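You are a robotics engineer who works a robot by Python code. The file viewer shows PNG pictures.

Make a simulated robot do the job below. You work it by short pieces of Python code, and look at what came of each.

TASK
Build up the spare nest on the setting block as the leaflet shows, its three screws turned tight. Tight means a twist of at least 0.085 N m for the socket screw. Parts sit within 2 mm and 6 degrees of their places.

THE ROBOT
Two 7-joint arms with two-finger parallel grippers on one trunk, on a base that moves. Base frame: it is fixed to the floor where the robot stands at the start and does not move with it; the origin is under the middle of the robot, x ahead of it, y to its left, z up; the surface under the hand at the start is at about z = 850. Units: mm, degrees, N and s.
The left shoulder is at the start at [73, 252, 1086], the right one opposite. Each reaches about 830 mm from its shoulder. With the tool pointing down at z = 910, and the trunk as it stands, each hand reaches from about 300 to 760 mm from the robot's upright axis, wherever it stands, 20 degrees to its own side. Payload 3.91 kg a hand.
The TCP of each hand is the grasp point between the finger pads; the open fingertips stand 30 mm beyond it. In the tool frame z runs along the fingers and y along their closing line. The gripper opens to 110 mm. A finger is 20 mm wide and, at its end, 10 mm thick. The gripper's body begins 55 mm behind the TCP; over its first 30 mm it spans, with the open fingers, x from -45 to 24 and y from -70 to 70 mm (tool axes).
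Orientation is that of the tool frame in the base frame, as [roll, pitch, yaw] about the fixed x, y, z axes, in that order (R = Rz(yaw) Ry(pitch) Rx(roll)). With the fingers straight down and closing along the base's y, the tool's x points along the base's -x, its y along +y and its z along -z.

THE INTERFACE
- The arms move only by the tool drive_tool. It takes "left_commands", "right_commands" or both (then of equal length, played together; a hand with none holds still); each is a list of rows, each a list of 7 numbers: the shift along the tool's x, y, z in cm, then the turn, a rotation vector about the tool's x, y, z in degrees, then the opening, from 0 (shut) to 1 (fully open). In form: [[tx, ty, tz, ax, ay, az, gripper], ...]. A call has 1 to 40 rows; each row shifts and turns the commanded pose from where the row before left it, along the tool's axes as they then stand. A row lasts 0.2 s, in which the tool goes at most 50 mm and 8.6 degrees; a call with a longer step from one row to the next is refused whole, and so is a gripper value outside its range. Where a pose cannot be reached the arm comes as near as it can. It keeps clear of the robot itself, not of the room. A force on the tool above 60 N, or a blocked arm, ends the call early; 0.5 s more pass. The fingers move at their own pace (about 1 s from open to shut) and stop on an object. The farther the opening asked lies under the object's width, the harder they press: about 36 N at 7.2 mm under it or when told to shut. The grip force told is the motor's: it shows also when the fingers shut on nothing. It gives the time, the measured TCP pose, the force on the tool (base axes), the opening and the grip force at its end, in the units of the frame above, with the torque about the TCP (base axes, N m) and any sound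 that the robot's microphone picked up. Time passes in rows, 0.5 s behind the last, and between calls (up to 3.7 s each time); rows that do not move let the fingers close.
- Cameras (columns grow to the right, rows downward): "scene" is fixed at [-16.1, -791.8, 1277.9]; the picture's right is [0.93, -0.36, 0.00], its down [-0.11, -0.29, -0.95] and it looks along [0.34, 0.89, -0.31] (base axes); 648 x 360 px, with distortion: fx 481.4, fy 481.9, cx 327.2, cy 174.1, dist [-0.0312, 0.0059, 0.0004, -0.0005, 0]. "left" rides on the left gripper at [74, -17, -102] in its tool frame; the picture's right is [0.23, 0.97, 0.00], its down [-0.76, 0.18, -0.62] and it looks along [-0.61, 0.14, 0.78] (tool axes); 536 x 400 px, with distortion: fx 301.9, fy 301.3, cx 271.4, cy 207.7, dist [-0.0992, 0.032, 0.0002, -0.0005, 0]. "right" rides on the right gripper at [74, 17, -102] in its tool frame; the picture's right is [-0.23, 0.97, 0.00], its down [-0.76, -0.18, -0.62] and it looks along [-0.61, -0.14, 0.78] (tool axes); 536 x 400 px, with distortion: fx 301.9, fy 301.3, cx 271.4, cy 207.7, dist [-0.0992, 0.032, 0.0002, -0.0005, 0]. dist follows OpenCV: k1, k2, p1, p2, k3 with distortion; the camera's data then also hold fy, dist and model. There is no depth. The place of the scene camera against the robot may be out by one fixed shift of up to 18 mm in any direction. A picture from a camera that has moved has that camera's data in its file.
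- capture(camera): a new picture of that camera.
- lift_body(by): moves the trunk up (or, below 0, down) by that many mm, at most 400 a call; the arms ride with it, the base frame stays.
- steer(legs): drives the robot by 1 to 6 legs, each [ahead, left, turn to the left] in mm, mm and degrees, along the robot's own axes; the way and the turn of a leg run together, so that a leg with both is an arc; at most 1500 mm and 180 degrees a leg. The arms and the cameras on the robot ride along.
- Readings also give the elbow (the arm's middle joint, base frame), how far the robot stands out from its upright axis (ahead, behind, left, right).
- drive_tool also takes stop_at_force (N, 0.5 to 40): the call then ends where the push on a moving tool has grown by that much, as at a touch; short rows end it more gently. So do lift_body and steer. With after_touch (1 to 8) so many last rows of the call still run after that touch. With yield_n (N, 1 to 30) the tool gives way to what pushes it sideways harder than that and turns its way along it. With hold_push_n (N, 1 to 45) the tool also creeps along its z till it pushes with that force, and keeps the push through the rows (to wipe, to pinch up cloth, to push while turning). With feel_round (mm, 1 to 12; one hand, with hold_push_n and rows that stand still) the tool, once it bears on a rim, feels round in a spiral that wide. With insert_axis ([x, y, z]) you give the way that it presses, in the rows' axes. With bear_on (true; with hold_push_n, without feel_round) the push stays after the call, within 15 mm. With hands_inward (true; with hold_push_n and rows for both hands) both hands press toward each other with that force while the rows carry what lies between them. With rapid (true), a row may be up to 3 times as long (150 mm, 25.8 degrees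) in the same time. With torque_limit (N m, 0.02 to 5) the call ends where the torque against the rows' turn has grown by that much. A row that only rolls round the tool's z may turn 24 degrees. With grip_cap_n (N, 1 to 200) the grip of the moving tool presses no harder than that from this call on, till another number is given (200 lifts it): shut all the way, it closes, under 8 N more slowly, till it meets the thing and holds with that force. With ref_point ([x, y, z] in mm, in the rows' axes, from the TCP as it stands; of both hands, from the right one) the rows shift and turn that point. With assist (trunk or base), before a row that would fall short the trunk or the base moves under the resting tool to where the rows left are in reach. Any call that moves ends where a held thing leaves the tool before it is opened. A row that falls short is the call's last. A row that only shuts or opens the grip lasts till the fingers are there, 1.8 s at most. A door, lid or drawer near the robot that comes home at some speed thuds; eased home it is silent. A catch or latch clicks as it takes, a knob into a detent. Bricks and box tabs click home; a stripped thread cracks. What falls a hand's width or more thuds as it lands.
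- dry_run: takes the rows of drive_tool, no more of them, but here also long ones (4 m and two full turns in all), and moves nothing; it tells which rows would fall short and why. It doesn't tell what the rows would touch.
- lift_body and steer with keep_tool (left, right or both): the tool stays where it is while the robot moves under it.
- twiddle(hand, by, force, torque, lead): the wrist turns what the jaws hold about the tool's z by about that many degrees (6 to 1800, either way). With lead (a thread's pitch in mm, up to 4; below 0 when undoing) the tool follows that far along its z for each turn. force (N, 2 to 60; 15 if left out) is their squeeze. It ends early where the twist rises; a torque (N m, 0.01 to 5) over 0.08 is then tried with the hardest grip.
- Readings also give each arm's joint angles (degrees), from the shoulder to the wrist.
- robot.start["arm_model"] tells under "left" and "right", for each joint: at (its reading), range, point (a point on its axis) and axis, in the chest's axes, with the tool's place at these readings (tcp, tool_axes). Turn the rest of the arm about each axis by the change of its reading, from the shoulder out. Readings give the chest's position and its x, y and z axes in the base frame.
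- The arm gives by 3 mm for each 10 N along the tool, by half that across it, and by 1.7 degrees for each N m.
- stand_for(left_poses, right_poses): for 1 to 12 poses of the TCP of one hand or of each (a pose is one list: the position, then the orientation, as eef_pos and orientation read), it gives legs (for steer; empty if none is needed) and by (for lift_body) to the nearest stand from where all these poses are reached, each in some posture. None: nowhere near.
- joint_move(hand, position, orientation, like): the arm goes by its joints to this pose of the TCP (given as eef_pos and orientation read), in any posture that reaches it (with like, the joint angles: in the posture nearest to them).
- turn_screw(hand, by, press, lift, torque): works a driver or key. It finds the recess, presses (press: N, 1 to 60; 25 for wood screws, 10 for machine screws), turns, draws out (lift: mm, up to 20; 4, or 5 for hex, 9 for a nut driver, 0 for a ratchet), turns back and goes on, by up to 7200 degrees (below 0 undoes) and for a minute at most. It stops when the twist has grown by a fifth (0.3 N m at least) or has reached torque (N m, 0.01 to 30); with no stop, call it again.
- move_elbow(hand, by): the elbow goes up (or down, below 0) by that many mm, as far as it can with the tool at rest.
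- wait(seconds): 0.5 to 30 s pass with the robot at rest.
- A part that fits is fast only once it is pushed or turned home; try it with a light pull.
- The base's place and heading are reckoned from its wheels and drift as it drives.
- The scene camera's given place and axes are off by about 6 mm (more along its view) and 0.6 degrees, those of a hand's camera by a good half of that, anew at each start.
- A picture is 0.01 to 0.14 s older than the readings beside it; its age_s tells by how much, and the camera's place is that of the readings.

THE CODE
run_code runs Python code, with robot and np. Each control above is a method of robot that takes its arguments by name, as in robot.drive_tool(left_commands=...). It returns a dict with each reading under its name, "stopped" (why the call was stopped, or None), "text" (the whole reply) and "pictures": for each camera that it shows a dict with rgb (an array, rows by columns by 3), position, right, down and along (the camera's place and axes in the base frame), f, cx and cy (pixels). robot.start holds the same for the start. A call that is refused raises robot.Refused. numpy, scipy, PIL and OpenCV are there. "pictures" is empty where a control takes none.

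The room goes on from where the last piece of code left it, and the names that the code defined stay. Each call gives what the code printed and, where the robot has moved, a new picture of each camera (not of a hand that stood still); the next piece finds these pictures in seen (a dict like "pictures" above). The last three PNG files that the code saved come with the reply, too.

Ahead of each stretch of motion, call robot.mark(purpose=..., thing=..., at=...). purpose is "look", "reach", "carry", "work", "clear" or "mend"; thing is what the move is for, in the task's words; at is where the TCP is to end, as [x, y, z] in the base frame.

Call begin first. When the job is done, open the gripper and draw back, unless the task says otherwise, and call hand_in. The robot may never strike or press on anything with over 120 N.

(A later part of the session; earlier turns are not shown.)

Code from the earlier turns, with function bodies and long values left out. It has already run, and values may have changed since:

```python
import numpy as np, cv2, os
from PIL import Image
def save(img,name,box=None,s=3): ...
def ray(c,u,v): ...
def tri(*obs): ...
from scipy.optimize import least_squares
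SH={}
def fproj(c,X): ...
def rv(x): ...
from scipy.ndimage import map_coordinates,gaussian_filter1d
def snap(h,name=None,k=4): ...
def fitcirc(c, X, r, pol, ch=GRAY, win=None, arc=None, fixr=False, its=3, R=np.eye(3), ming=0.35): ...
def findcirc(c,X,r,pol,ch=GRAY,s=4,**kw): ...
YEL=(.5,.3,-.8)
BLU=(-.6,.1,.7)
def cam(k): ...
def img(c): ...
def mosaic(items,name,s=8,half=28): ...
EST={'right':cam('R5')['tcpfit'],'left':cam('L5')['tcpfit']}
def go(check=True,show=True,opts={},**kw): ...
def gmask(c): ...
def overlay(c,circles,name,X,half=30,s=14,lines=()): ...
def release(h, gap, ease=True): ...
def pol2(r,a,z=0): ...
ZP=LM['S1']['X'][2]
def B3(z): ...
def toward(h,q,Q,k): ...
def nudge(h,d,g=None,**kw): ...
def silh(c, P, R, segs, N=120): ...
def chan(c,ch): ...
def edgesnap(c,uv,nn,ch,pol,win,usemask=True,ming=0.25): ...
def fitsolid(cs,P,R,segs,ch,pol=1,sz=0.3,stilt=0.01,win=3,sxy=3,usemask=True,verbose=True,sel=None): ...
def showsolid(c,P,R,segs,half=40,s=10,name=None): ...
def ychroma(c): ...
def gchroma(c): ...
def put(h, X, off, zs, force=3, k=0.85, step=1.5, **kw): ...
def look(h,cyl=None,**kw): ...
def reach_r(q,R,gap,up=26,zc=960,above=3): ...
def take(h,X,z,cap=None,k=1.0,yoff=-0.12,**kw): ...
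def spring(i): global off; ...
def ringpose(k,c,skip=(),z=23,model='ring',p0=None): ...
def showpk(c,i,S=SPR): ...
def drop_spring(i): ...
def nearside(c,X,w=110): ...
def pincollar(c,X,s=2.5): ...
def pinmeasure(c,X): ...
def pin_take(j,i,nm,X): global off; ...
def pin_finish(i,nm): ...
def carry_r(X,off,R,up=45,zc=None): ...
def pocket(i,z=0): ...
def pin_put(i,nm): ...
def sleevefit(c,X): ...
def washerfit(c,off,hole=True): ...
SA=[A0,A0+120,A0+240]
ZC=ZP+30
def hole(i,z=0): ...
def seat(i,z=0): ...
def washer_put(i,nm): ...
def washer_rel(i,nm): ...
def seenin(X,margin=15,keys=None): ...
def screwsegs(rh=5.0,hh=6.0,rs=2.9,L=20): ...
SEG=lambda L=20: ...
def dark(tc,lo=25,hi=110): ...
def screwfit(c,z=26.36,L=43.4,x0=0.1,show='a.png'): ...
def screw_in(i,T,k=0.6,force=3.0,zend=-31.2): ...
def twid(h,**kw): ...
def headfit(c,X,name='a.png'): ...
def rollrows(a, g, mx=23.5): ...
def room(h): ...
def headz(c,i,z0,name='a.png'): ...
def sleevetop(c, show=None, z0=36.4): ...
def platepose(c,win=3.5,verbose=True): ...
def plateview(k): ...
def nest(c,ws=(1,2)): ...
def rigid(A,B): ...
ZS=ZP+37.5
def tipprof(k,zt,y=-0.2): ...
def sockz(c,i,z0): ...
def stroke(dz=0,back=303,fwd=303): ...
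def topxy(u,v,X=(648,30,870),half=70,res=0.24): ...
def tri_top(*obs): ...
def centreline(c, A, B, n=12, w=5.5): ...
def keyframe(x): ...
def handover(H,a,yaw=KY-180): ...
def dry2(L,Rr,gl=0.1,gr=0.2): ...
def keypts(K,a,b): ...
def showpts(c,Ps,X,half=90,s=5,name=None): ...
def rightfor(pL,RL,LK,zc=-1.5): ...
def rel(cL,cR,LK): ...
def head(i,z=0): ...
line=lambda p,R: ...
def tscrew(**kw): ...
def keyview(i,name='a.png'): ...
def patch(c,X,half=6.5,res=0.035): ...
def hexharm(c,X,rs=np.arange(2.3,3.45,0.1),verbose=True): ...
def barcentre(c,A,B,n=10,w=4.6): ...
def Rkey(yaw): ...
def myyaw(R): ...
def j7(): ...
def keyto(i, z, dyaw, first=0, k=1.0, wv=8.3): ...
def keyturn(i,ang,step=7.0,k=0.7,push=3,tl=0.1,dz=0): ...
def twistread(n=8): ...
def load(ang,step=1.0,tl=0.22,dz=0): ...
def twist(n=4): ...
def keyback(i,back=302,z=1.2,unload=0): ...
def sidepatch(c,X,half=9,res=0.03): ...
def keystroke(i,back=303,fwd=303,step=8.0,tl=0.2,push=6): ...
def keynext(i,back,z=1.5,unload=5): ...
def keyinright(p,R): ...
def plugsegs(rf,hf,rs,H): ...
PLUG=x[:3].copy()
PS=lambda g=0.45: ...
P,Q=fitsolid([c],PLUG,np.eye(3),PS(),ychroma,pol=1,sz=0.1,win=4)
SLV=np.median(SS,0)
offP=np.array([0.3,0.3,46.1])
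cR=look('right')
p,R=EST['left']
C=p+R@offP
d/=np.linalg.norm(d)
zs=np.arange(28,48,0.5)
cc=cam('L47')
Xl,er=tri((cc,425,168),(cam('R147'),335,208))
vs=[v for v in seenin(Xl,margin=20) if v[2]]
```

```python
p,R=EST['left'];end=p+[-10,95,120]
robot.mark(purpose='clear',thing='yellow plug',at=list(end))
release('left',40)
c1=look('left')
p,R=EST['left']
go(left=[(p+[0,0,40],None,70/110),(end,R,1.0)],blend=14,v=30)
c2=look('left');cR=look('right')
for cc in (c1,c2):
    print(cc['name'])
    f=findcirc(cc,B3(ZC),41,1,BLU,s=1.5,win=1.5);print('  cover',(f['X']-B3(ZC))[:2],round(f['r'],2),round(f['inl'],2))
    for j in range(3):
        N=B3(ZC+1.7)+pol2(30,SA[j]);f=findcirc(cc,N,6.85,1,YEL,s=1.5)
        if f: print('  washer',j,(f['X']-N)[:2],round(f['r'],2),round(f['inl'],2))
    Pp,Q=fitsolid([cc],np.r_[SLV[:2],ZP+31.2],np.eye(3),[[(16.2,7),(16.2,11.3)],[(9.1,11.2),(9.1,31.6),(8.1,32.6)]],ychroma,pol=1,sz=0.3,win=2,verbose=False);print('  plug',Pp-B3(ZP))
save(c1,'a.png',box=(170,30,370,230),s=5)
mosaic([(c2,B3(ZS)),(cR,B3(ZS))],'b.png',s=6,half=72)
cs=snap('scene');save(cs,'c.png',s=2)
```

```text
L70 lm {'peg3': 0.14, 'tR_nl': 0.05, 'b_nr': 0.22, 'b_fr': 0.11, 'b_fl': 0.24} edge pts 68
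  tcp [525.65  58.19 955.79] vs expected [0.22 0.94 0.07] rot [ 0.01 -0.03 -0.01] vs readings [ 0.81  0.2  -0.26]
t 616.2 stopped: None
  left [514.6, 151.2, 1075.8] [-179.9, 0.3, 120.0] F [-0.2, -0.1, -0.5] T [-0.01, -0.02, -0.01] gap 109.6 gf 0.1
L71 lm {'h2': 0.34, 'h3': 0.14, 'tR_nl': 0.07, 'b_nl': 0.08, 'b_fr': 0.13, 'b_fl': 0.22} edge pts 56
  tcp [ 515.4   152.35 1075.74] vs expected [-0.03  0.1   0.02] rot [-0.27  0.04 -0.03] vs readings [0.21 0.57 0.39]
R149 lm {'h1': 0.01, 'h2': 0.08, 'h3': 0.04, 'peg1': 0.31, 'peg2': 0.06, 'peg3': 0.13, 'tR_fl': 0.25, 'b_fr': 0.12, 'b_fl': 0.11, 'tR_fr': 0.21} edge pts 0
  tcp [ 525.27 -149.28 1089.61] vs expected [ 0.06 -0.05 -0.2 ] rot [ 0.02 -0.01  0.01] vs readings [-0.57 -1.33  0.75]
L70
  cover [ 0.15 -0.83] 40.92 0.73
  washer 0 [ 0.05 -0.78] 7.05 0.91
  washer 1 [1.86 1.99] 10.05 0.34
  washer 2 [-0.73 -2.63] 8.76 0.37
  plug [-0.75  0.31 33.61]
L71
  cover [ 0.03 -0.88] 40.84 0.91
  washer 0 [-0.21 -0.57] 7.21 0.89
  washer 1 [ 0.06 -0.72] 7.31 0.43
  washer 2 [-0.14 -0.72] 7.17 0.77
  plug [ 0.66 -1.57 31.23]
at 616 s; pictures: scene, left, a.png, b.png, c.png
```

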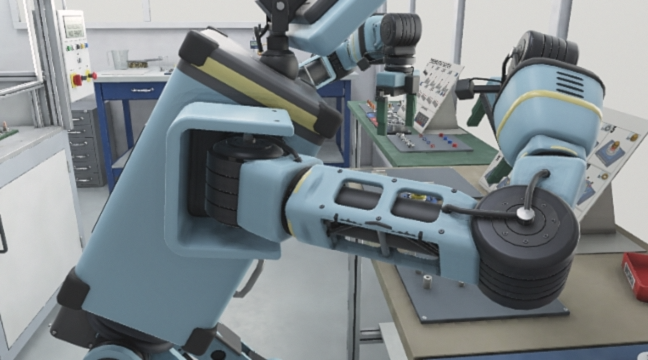

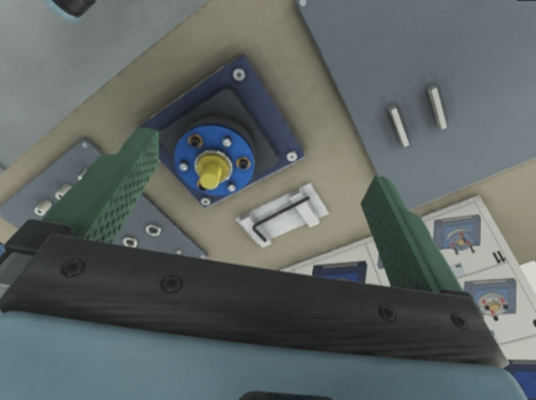

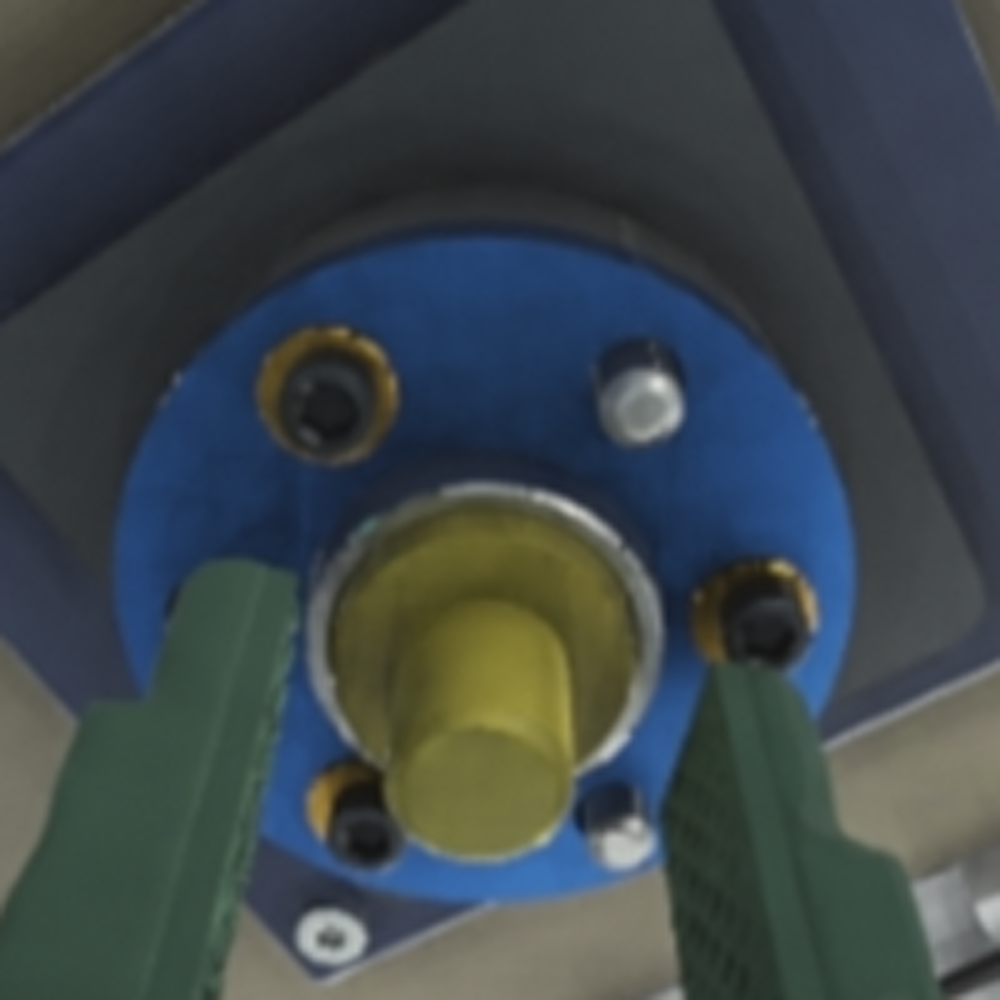

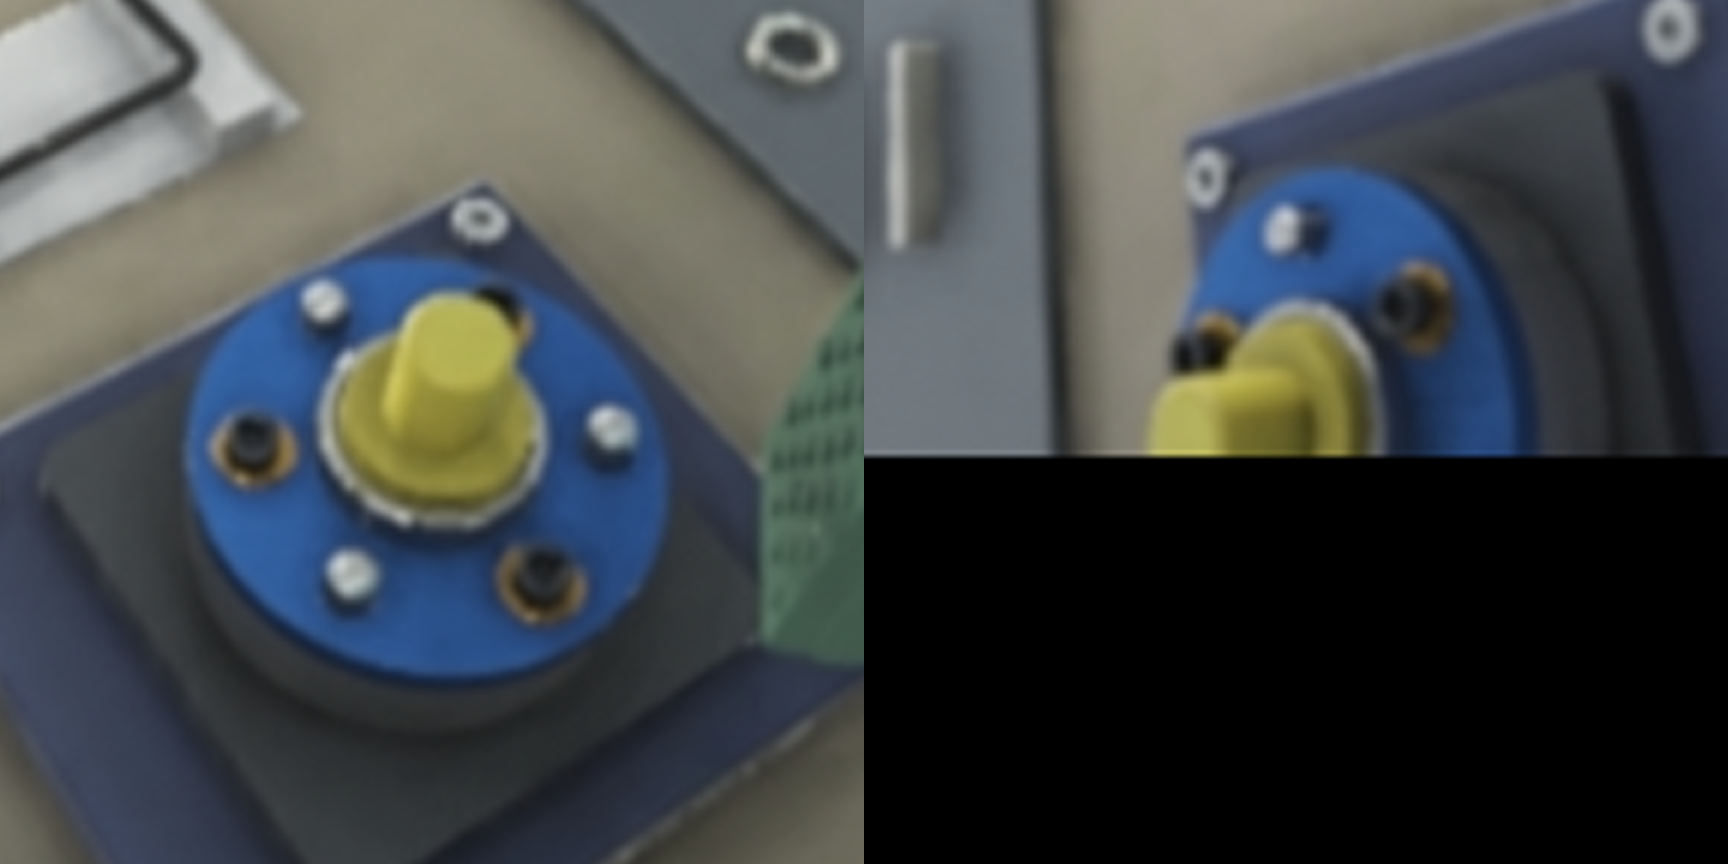

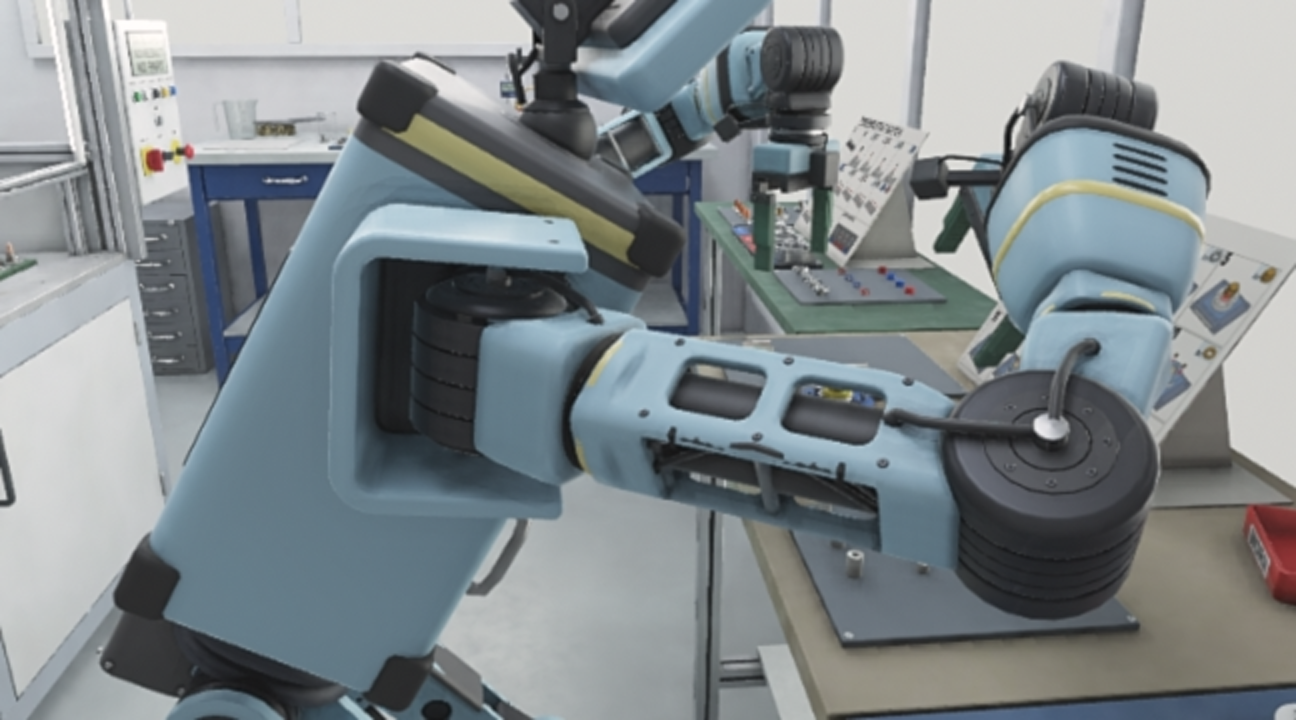

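```python
cs=[c1,c2,cR]
def plugfit(cs):
    x=np.array([*(SLV[:2]+[0,-0.5]),ZP+63.3,8.9,0.3])
    for it in range(5):
        D=[]
        for c in cs:
            L,uv,nn,wt=silh(c,x[:3],np.eye(3),[[(x[3],-20),(x[3],-1),(x[3]-1,0)]]);e,ok=edgesnap(c,uv,nn,lambda c:c['img']@np.array([.6,.5,-.1],np.float32),0,max(1.0,2*0.6**it),True)
            ok&=L[:,2]>-(6 if c is not c1 else 3);D.append((c,L[ok],e[ok],nn[ok],np.sqrt(wt[ok])))
        r0=x[3]
        f=lambda x:np.concatenate([((fproj(c,x[:3]+L*[x[3]/r0,x[3]/r0,1])-e)*nn).sum(1)*wt/0.3 for c,L,e,nn,wt in D]+[[(x[3]-8.9)/0.2,x[4]]])
        o=least_squares(f,x,loss='soft_l1');x=o.x
    print('stem top',x[:3]-B3(ZP),'r',x[3].round(2),'mad',(np.median(np.abs(o.fun))*.3).round(2),[len(d[1]) for d in D]);return x
x=plugfit(cs)
for cc in (c1,c2):
    o=findcirc(cc,SLV,19.1,1,(0,0,1),s=1.2,win=1.2,fixr=True);print(cc['name'],'sleeve',(o['X']-B3(ZS))[:2],round(o['inl'],2))
    f=fitcirc(cc,x[:3],7.7,0,(0.5,0.5,-0.3),win=0.9);print('   stem flat',f['X']-B3(ZP),round(f['r'],2),round(f['inl'],2))
for a in (344.22,104.22,224.22):
    ob=[]
    for cc in (cam('L67'),c2,cam('R137'),cam('R141'),cam('R135')):
        N=B3(ZS)+pol2(31,a);uv=fproj(cc,N)
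        if not (8<uv[1]<390) or not gmask(SH[[k for k in SH if np.allclose(SH[k]['img'][100,100],cc['img'][100,100]) and SH[k]['img'].shape==cc['img'].shape][0]])[int(uv[1]),int(uv[0])]: continue
        f=findcirc(cc,N,3.7,1,(1,0,0),s=2)
        if f: ob.append((cc,*f['uv']))
    Xp,er=tri(*ob);print('pin',a,(Xp-B3(ZP)-pol2(31,a)).round(2),er)
Image.fromarray(np.hstack([showsolid(cc,x[:3],np.eye(3),[[(x[3],-20),(x[3],-1),(x[3]-1,0)]],36,8) for cc in cs])).save('a.png')
```

```text
stem top [ 0.6  -1.36 63.8 ] r 9.15 mad 0.11 [66, 67, 30]
L70 sleeve [ 0.33 -0.86] 0.53
   stem flat [ 0.9  -1.76 63.8 ] 7.81 0.44
L71 sleeve [ 0.5  -0.85] 0.64
   stem flat [ 0.36 -0.54 63.8 ] 8.86 0.79
Traceback (most recent call last):
  File "code214", line 21, in <module>
    if not (8<uv[1]<390) or not gmask(SH[[k for k in SH if np.allclose(SH[k]['img'][100,100],cc['img'][100,100]) and SH[k]['img'].shape==cc['img'].shape][0]])[int(uv[1]),int(uv[0])]: continue
                                                                       ~~~~~^^^^^^^
KeyError: 'img'
at 616 s; pictures: none, as the robot has not moved
```

```python
for k in ('L67','L70','L71','R149','R137','R135'):
    cc=cam(k);out=[]
    for j in range(3):
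        N=B3(ZP+37.65)+pol2(30,SA[j]);uv=fproj(cc,N)
        if not (10<uv[1]<390) or not gmask(SH[k])[int(uv[1]),int(uv[0])]: continue
        try:
            Pp,Q=fitsolid([cc],N,np.eye(3),[SEG()[0]],lambda c:c['img'].max(2),pol=-1,sz=0.02,win=1.5,verbose=False);out.append((j,(Pp-N)[:2].round(2)))
        except Exception as ex: pass
    f=findcirc(cc,B3(ZC),41,1,BLU,s=1.5,win=1.5)
    print(k,'heads',out,'cover',(f['X']-B3(ZC))[:2].round(2))
for a in (344.22,104.22,224.22):
    ob=[]
    for k in ('L67','L71','R137','R141','R135'):
        cc=cam(k);N=B3(ZS)+pol2(31,a);uv=fproj(cc,N)
        if not (8<uv[1]<390) or not gmask(SH[k])[int(uv[1]),int(uv[0])]: continue
        f=findcirc(cc,N,3.7,1,(1,0,0),s=2)
        if f: ob.append((cc,*f['uv']))
    Xp,er=tri(*ob);print('pin',a,(Xp-B3(ZP)-pol2(31,a)).round(2),er)
Image.fromarray(np.hstack([showsolid(cc,x[:3],np.eye(3),[[(x[3],-20),(x[3],-1),(x[3]-1,0)]],36,8) for cc in cs])).save('a.png')
```

```text
L67 heads [(0, array([-0.1 ,  0.09])), (2, array([-0.1 ,  0.03]))] cover [ 0.07 -0.73]
L70 heads [(0, array([-0.1 , -0.01])), (1, array([-0.21, -0.14])), (2, array([-0.26,  0.29]))] cover [ 0.15 -0.83]
L71 heads [(0, array([-0.42,  0.04])), (1, array([-0.45,  1.37])), (2, array([-0.25,  0.  ]))] cover [ 0.03 -0.88]
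R149 heads [(1, array([-0.09, -0.46])), (2, array([-0.2 , -0.68]))] cover [ 0.1  -0.78]
R137 heads [(0, array([-0.54,  0.11])), (1, array([0.33, 0.28])), (2, array([-0.43,  0.07]))] cover [-0.13 -0.73]
R135 heads [(0, array([-0.11,  0.04])), (1, array([-0.13,  0.03])), (2, array([0.01, 0.01]))] cover [ 0.11 -0.82]
pin 344.22 [ 0.4  -0.86 36.5 ] [0.35, 0.37, 0.33, 0.35]
pin 104.22 [ 1.59 -0.48 36.97] [0.31, 0.05, 0.35, 0.25, 0.22]
pin 224.22 [ 0.54 -0.77 36.17] [0.21, 0.3, 0.14]
at 616 s; pictures: a.png
```

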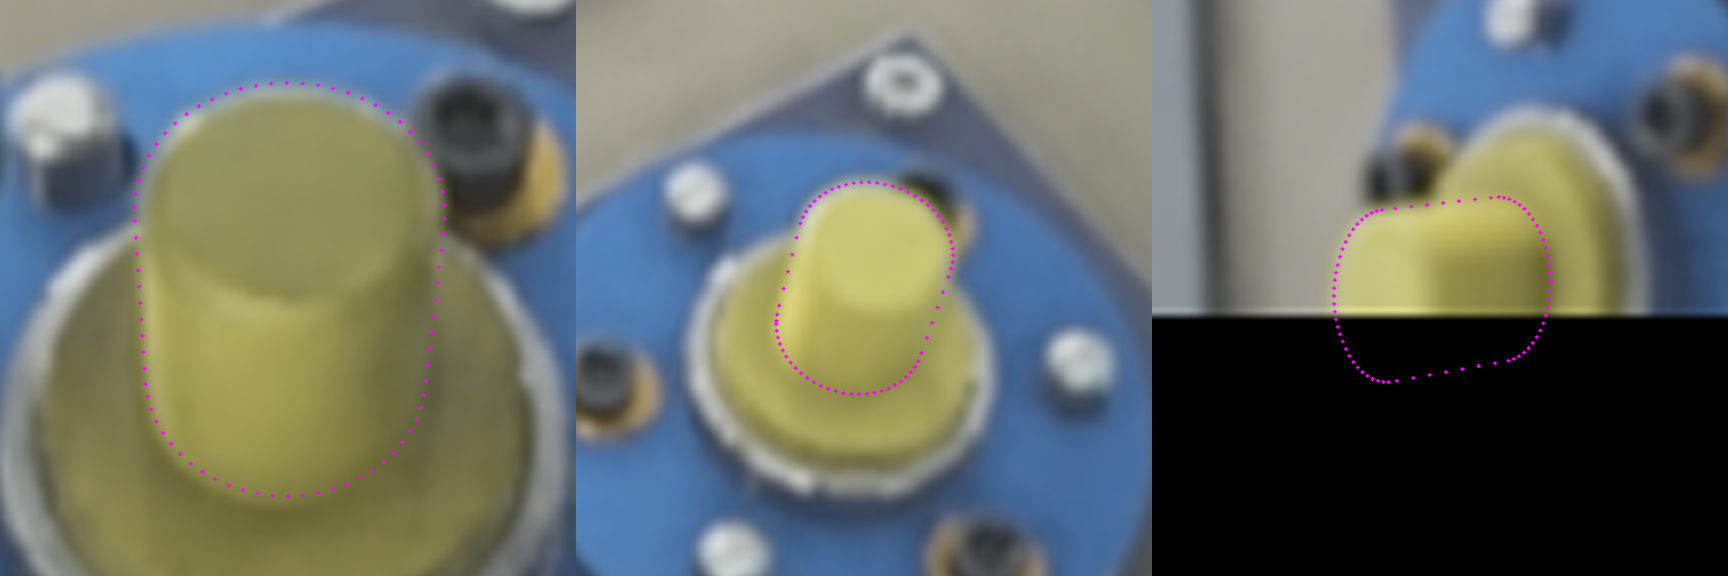

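```python
def pinview(k,a,half=17,s=12):
    cc=cam(k);N=B3(0)+pol2(31,a);Z=lambda z:np.r_[N[:2],ZP+z]
    im=overlay(cc,[(Z(30)+[0.08,-0.8,0],4.7,(255,255,0)),(Z(37.3),3.8,(255,0,255))],None,Z(34),half,s).copy();cv2.putText(im,'%s %d'%(k,a),(5,22),0,0.7,(0,255,0),2);return im
rows_=[np.hstack([pinview(k,a) for k in ks]) for a,ks in ((104.22,('L70','L68','R135','R141')),(224.22,('L68','R135','R137','R141')),(344.22,('L70','R135','R137','R129')))]
Image.fromarray(np.vstack(rows_)).save('a.png')
```

```text
at 616 s; pictures: a.png
```

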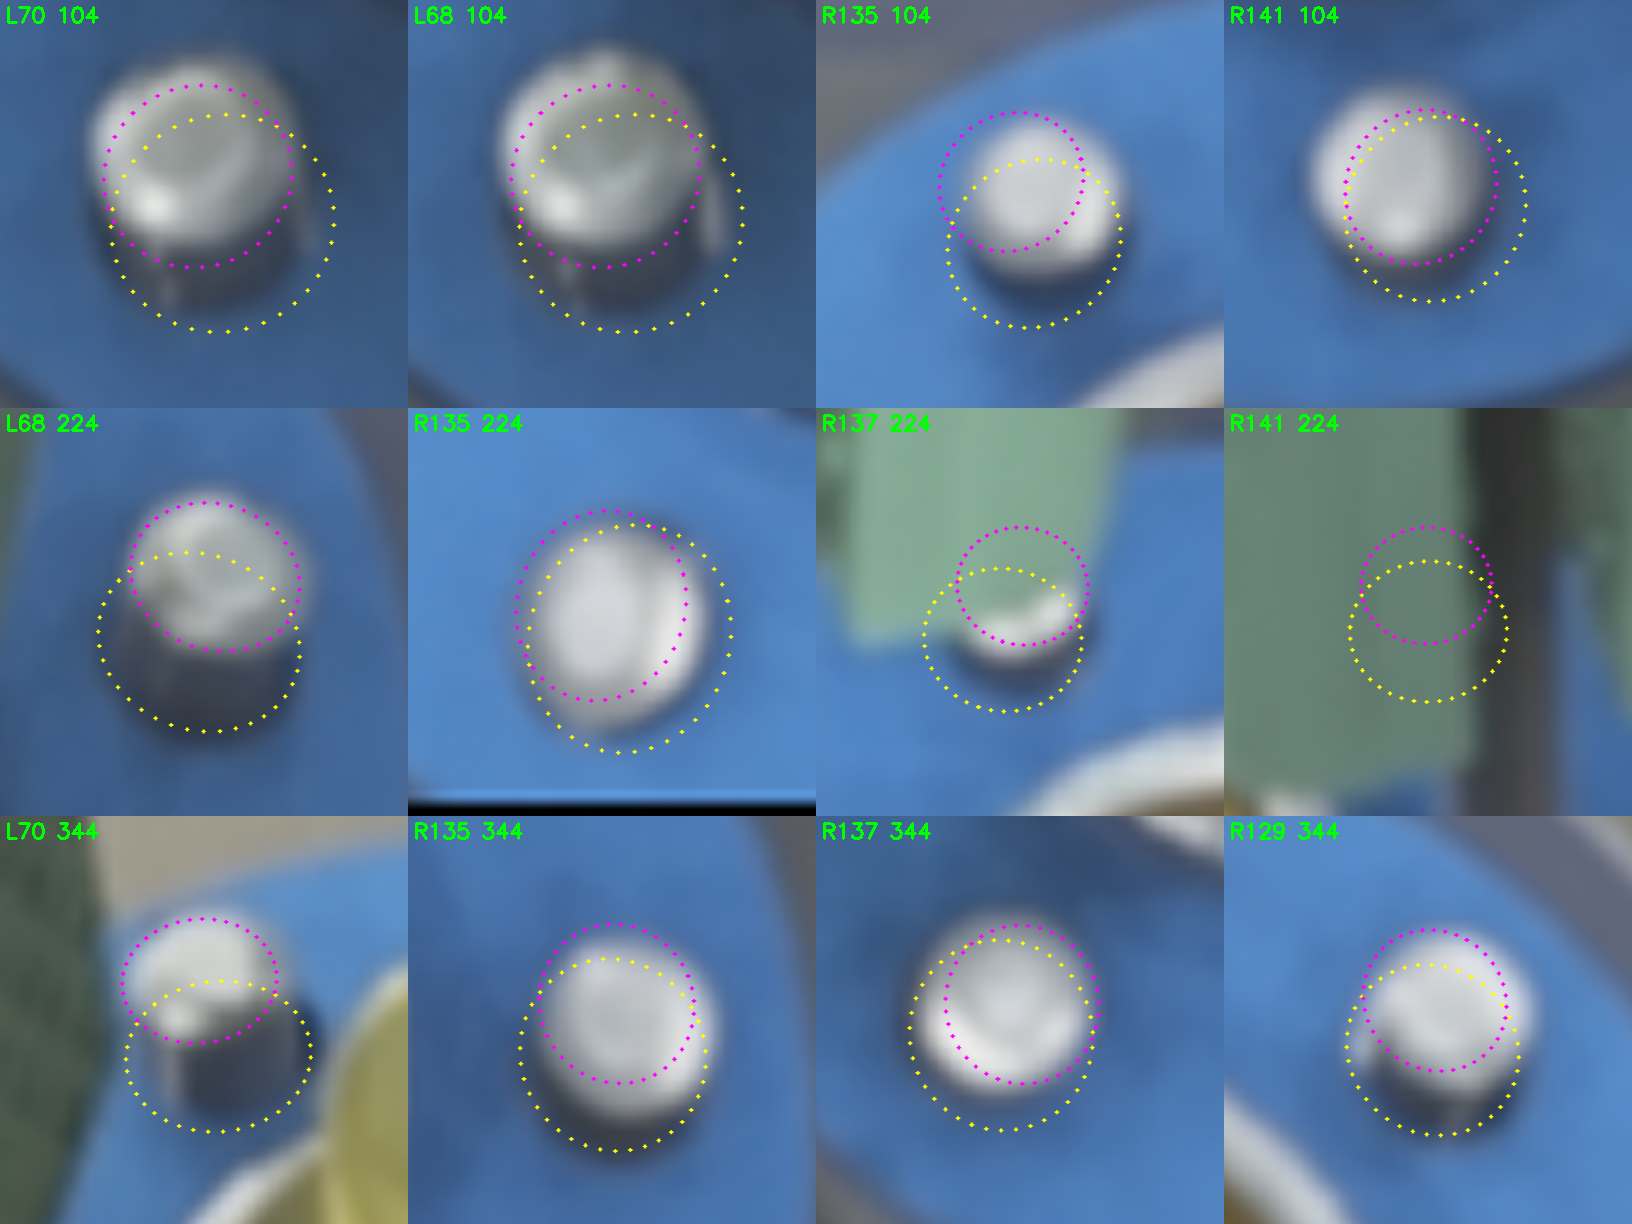

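Request:
hand_in()

```text
Handed in.
```

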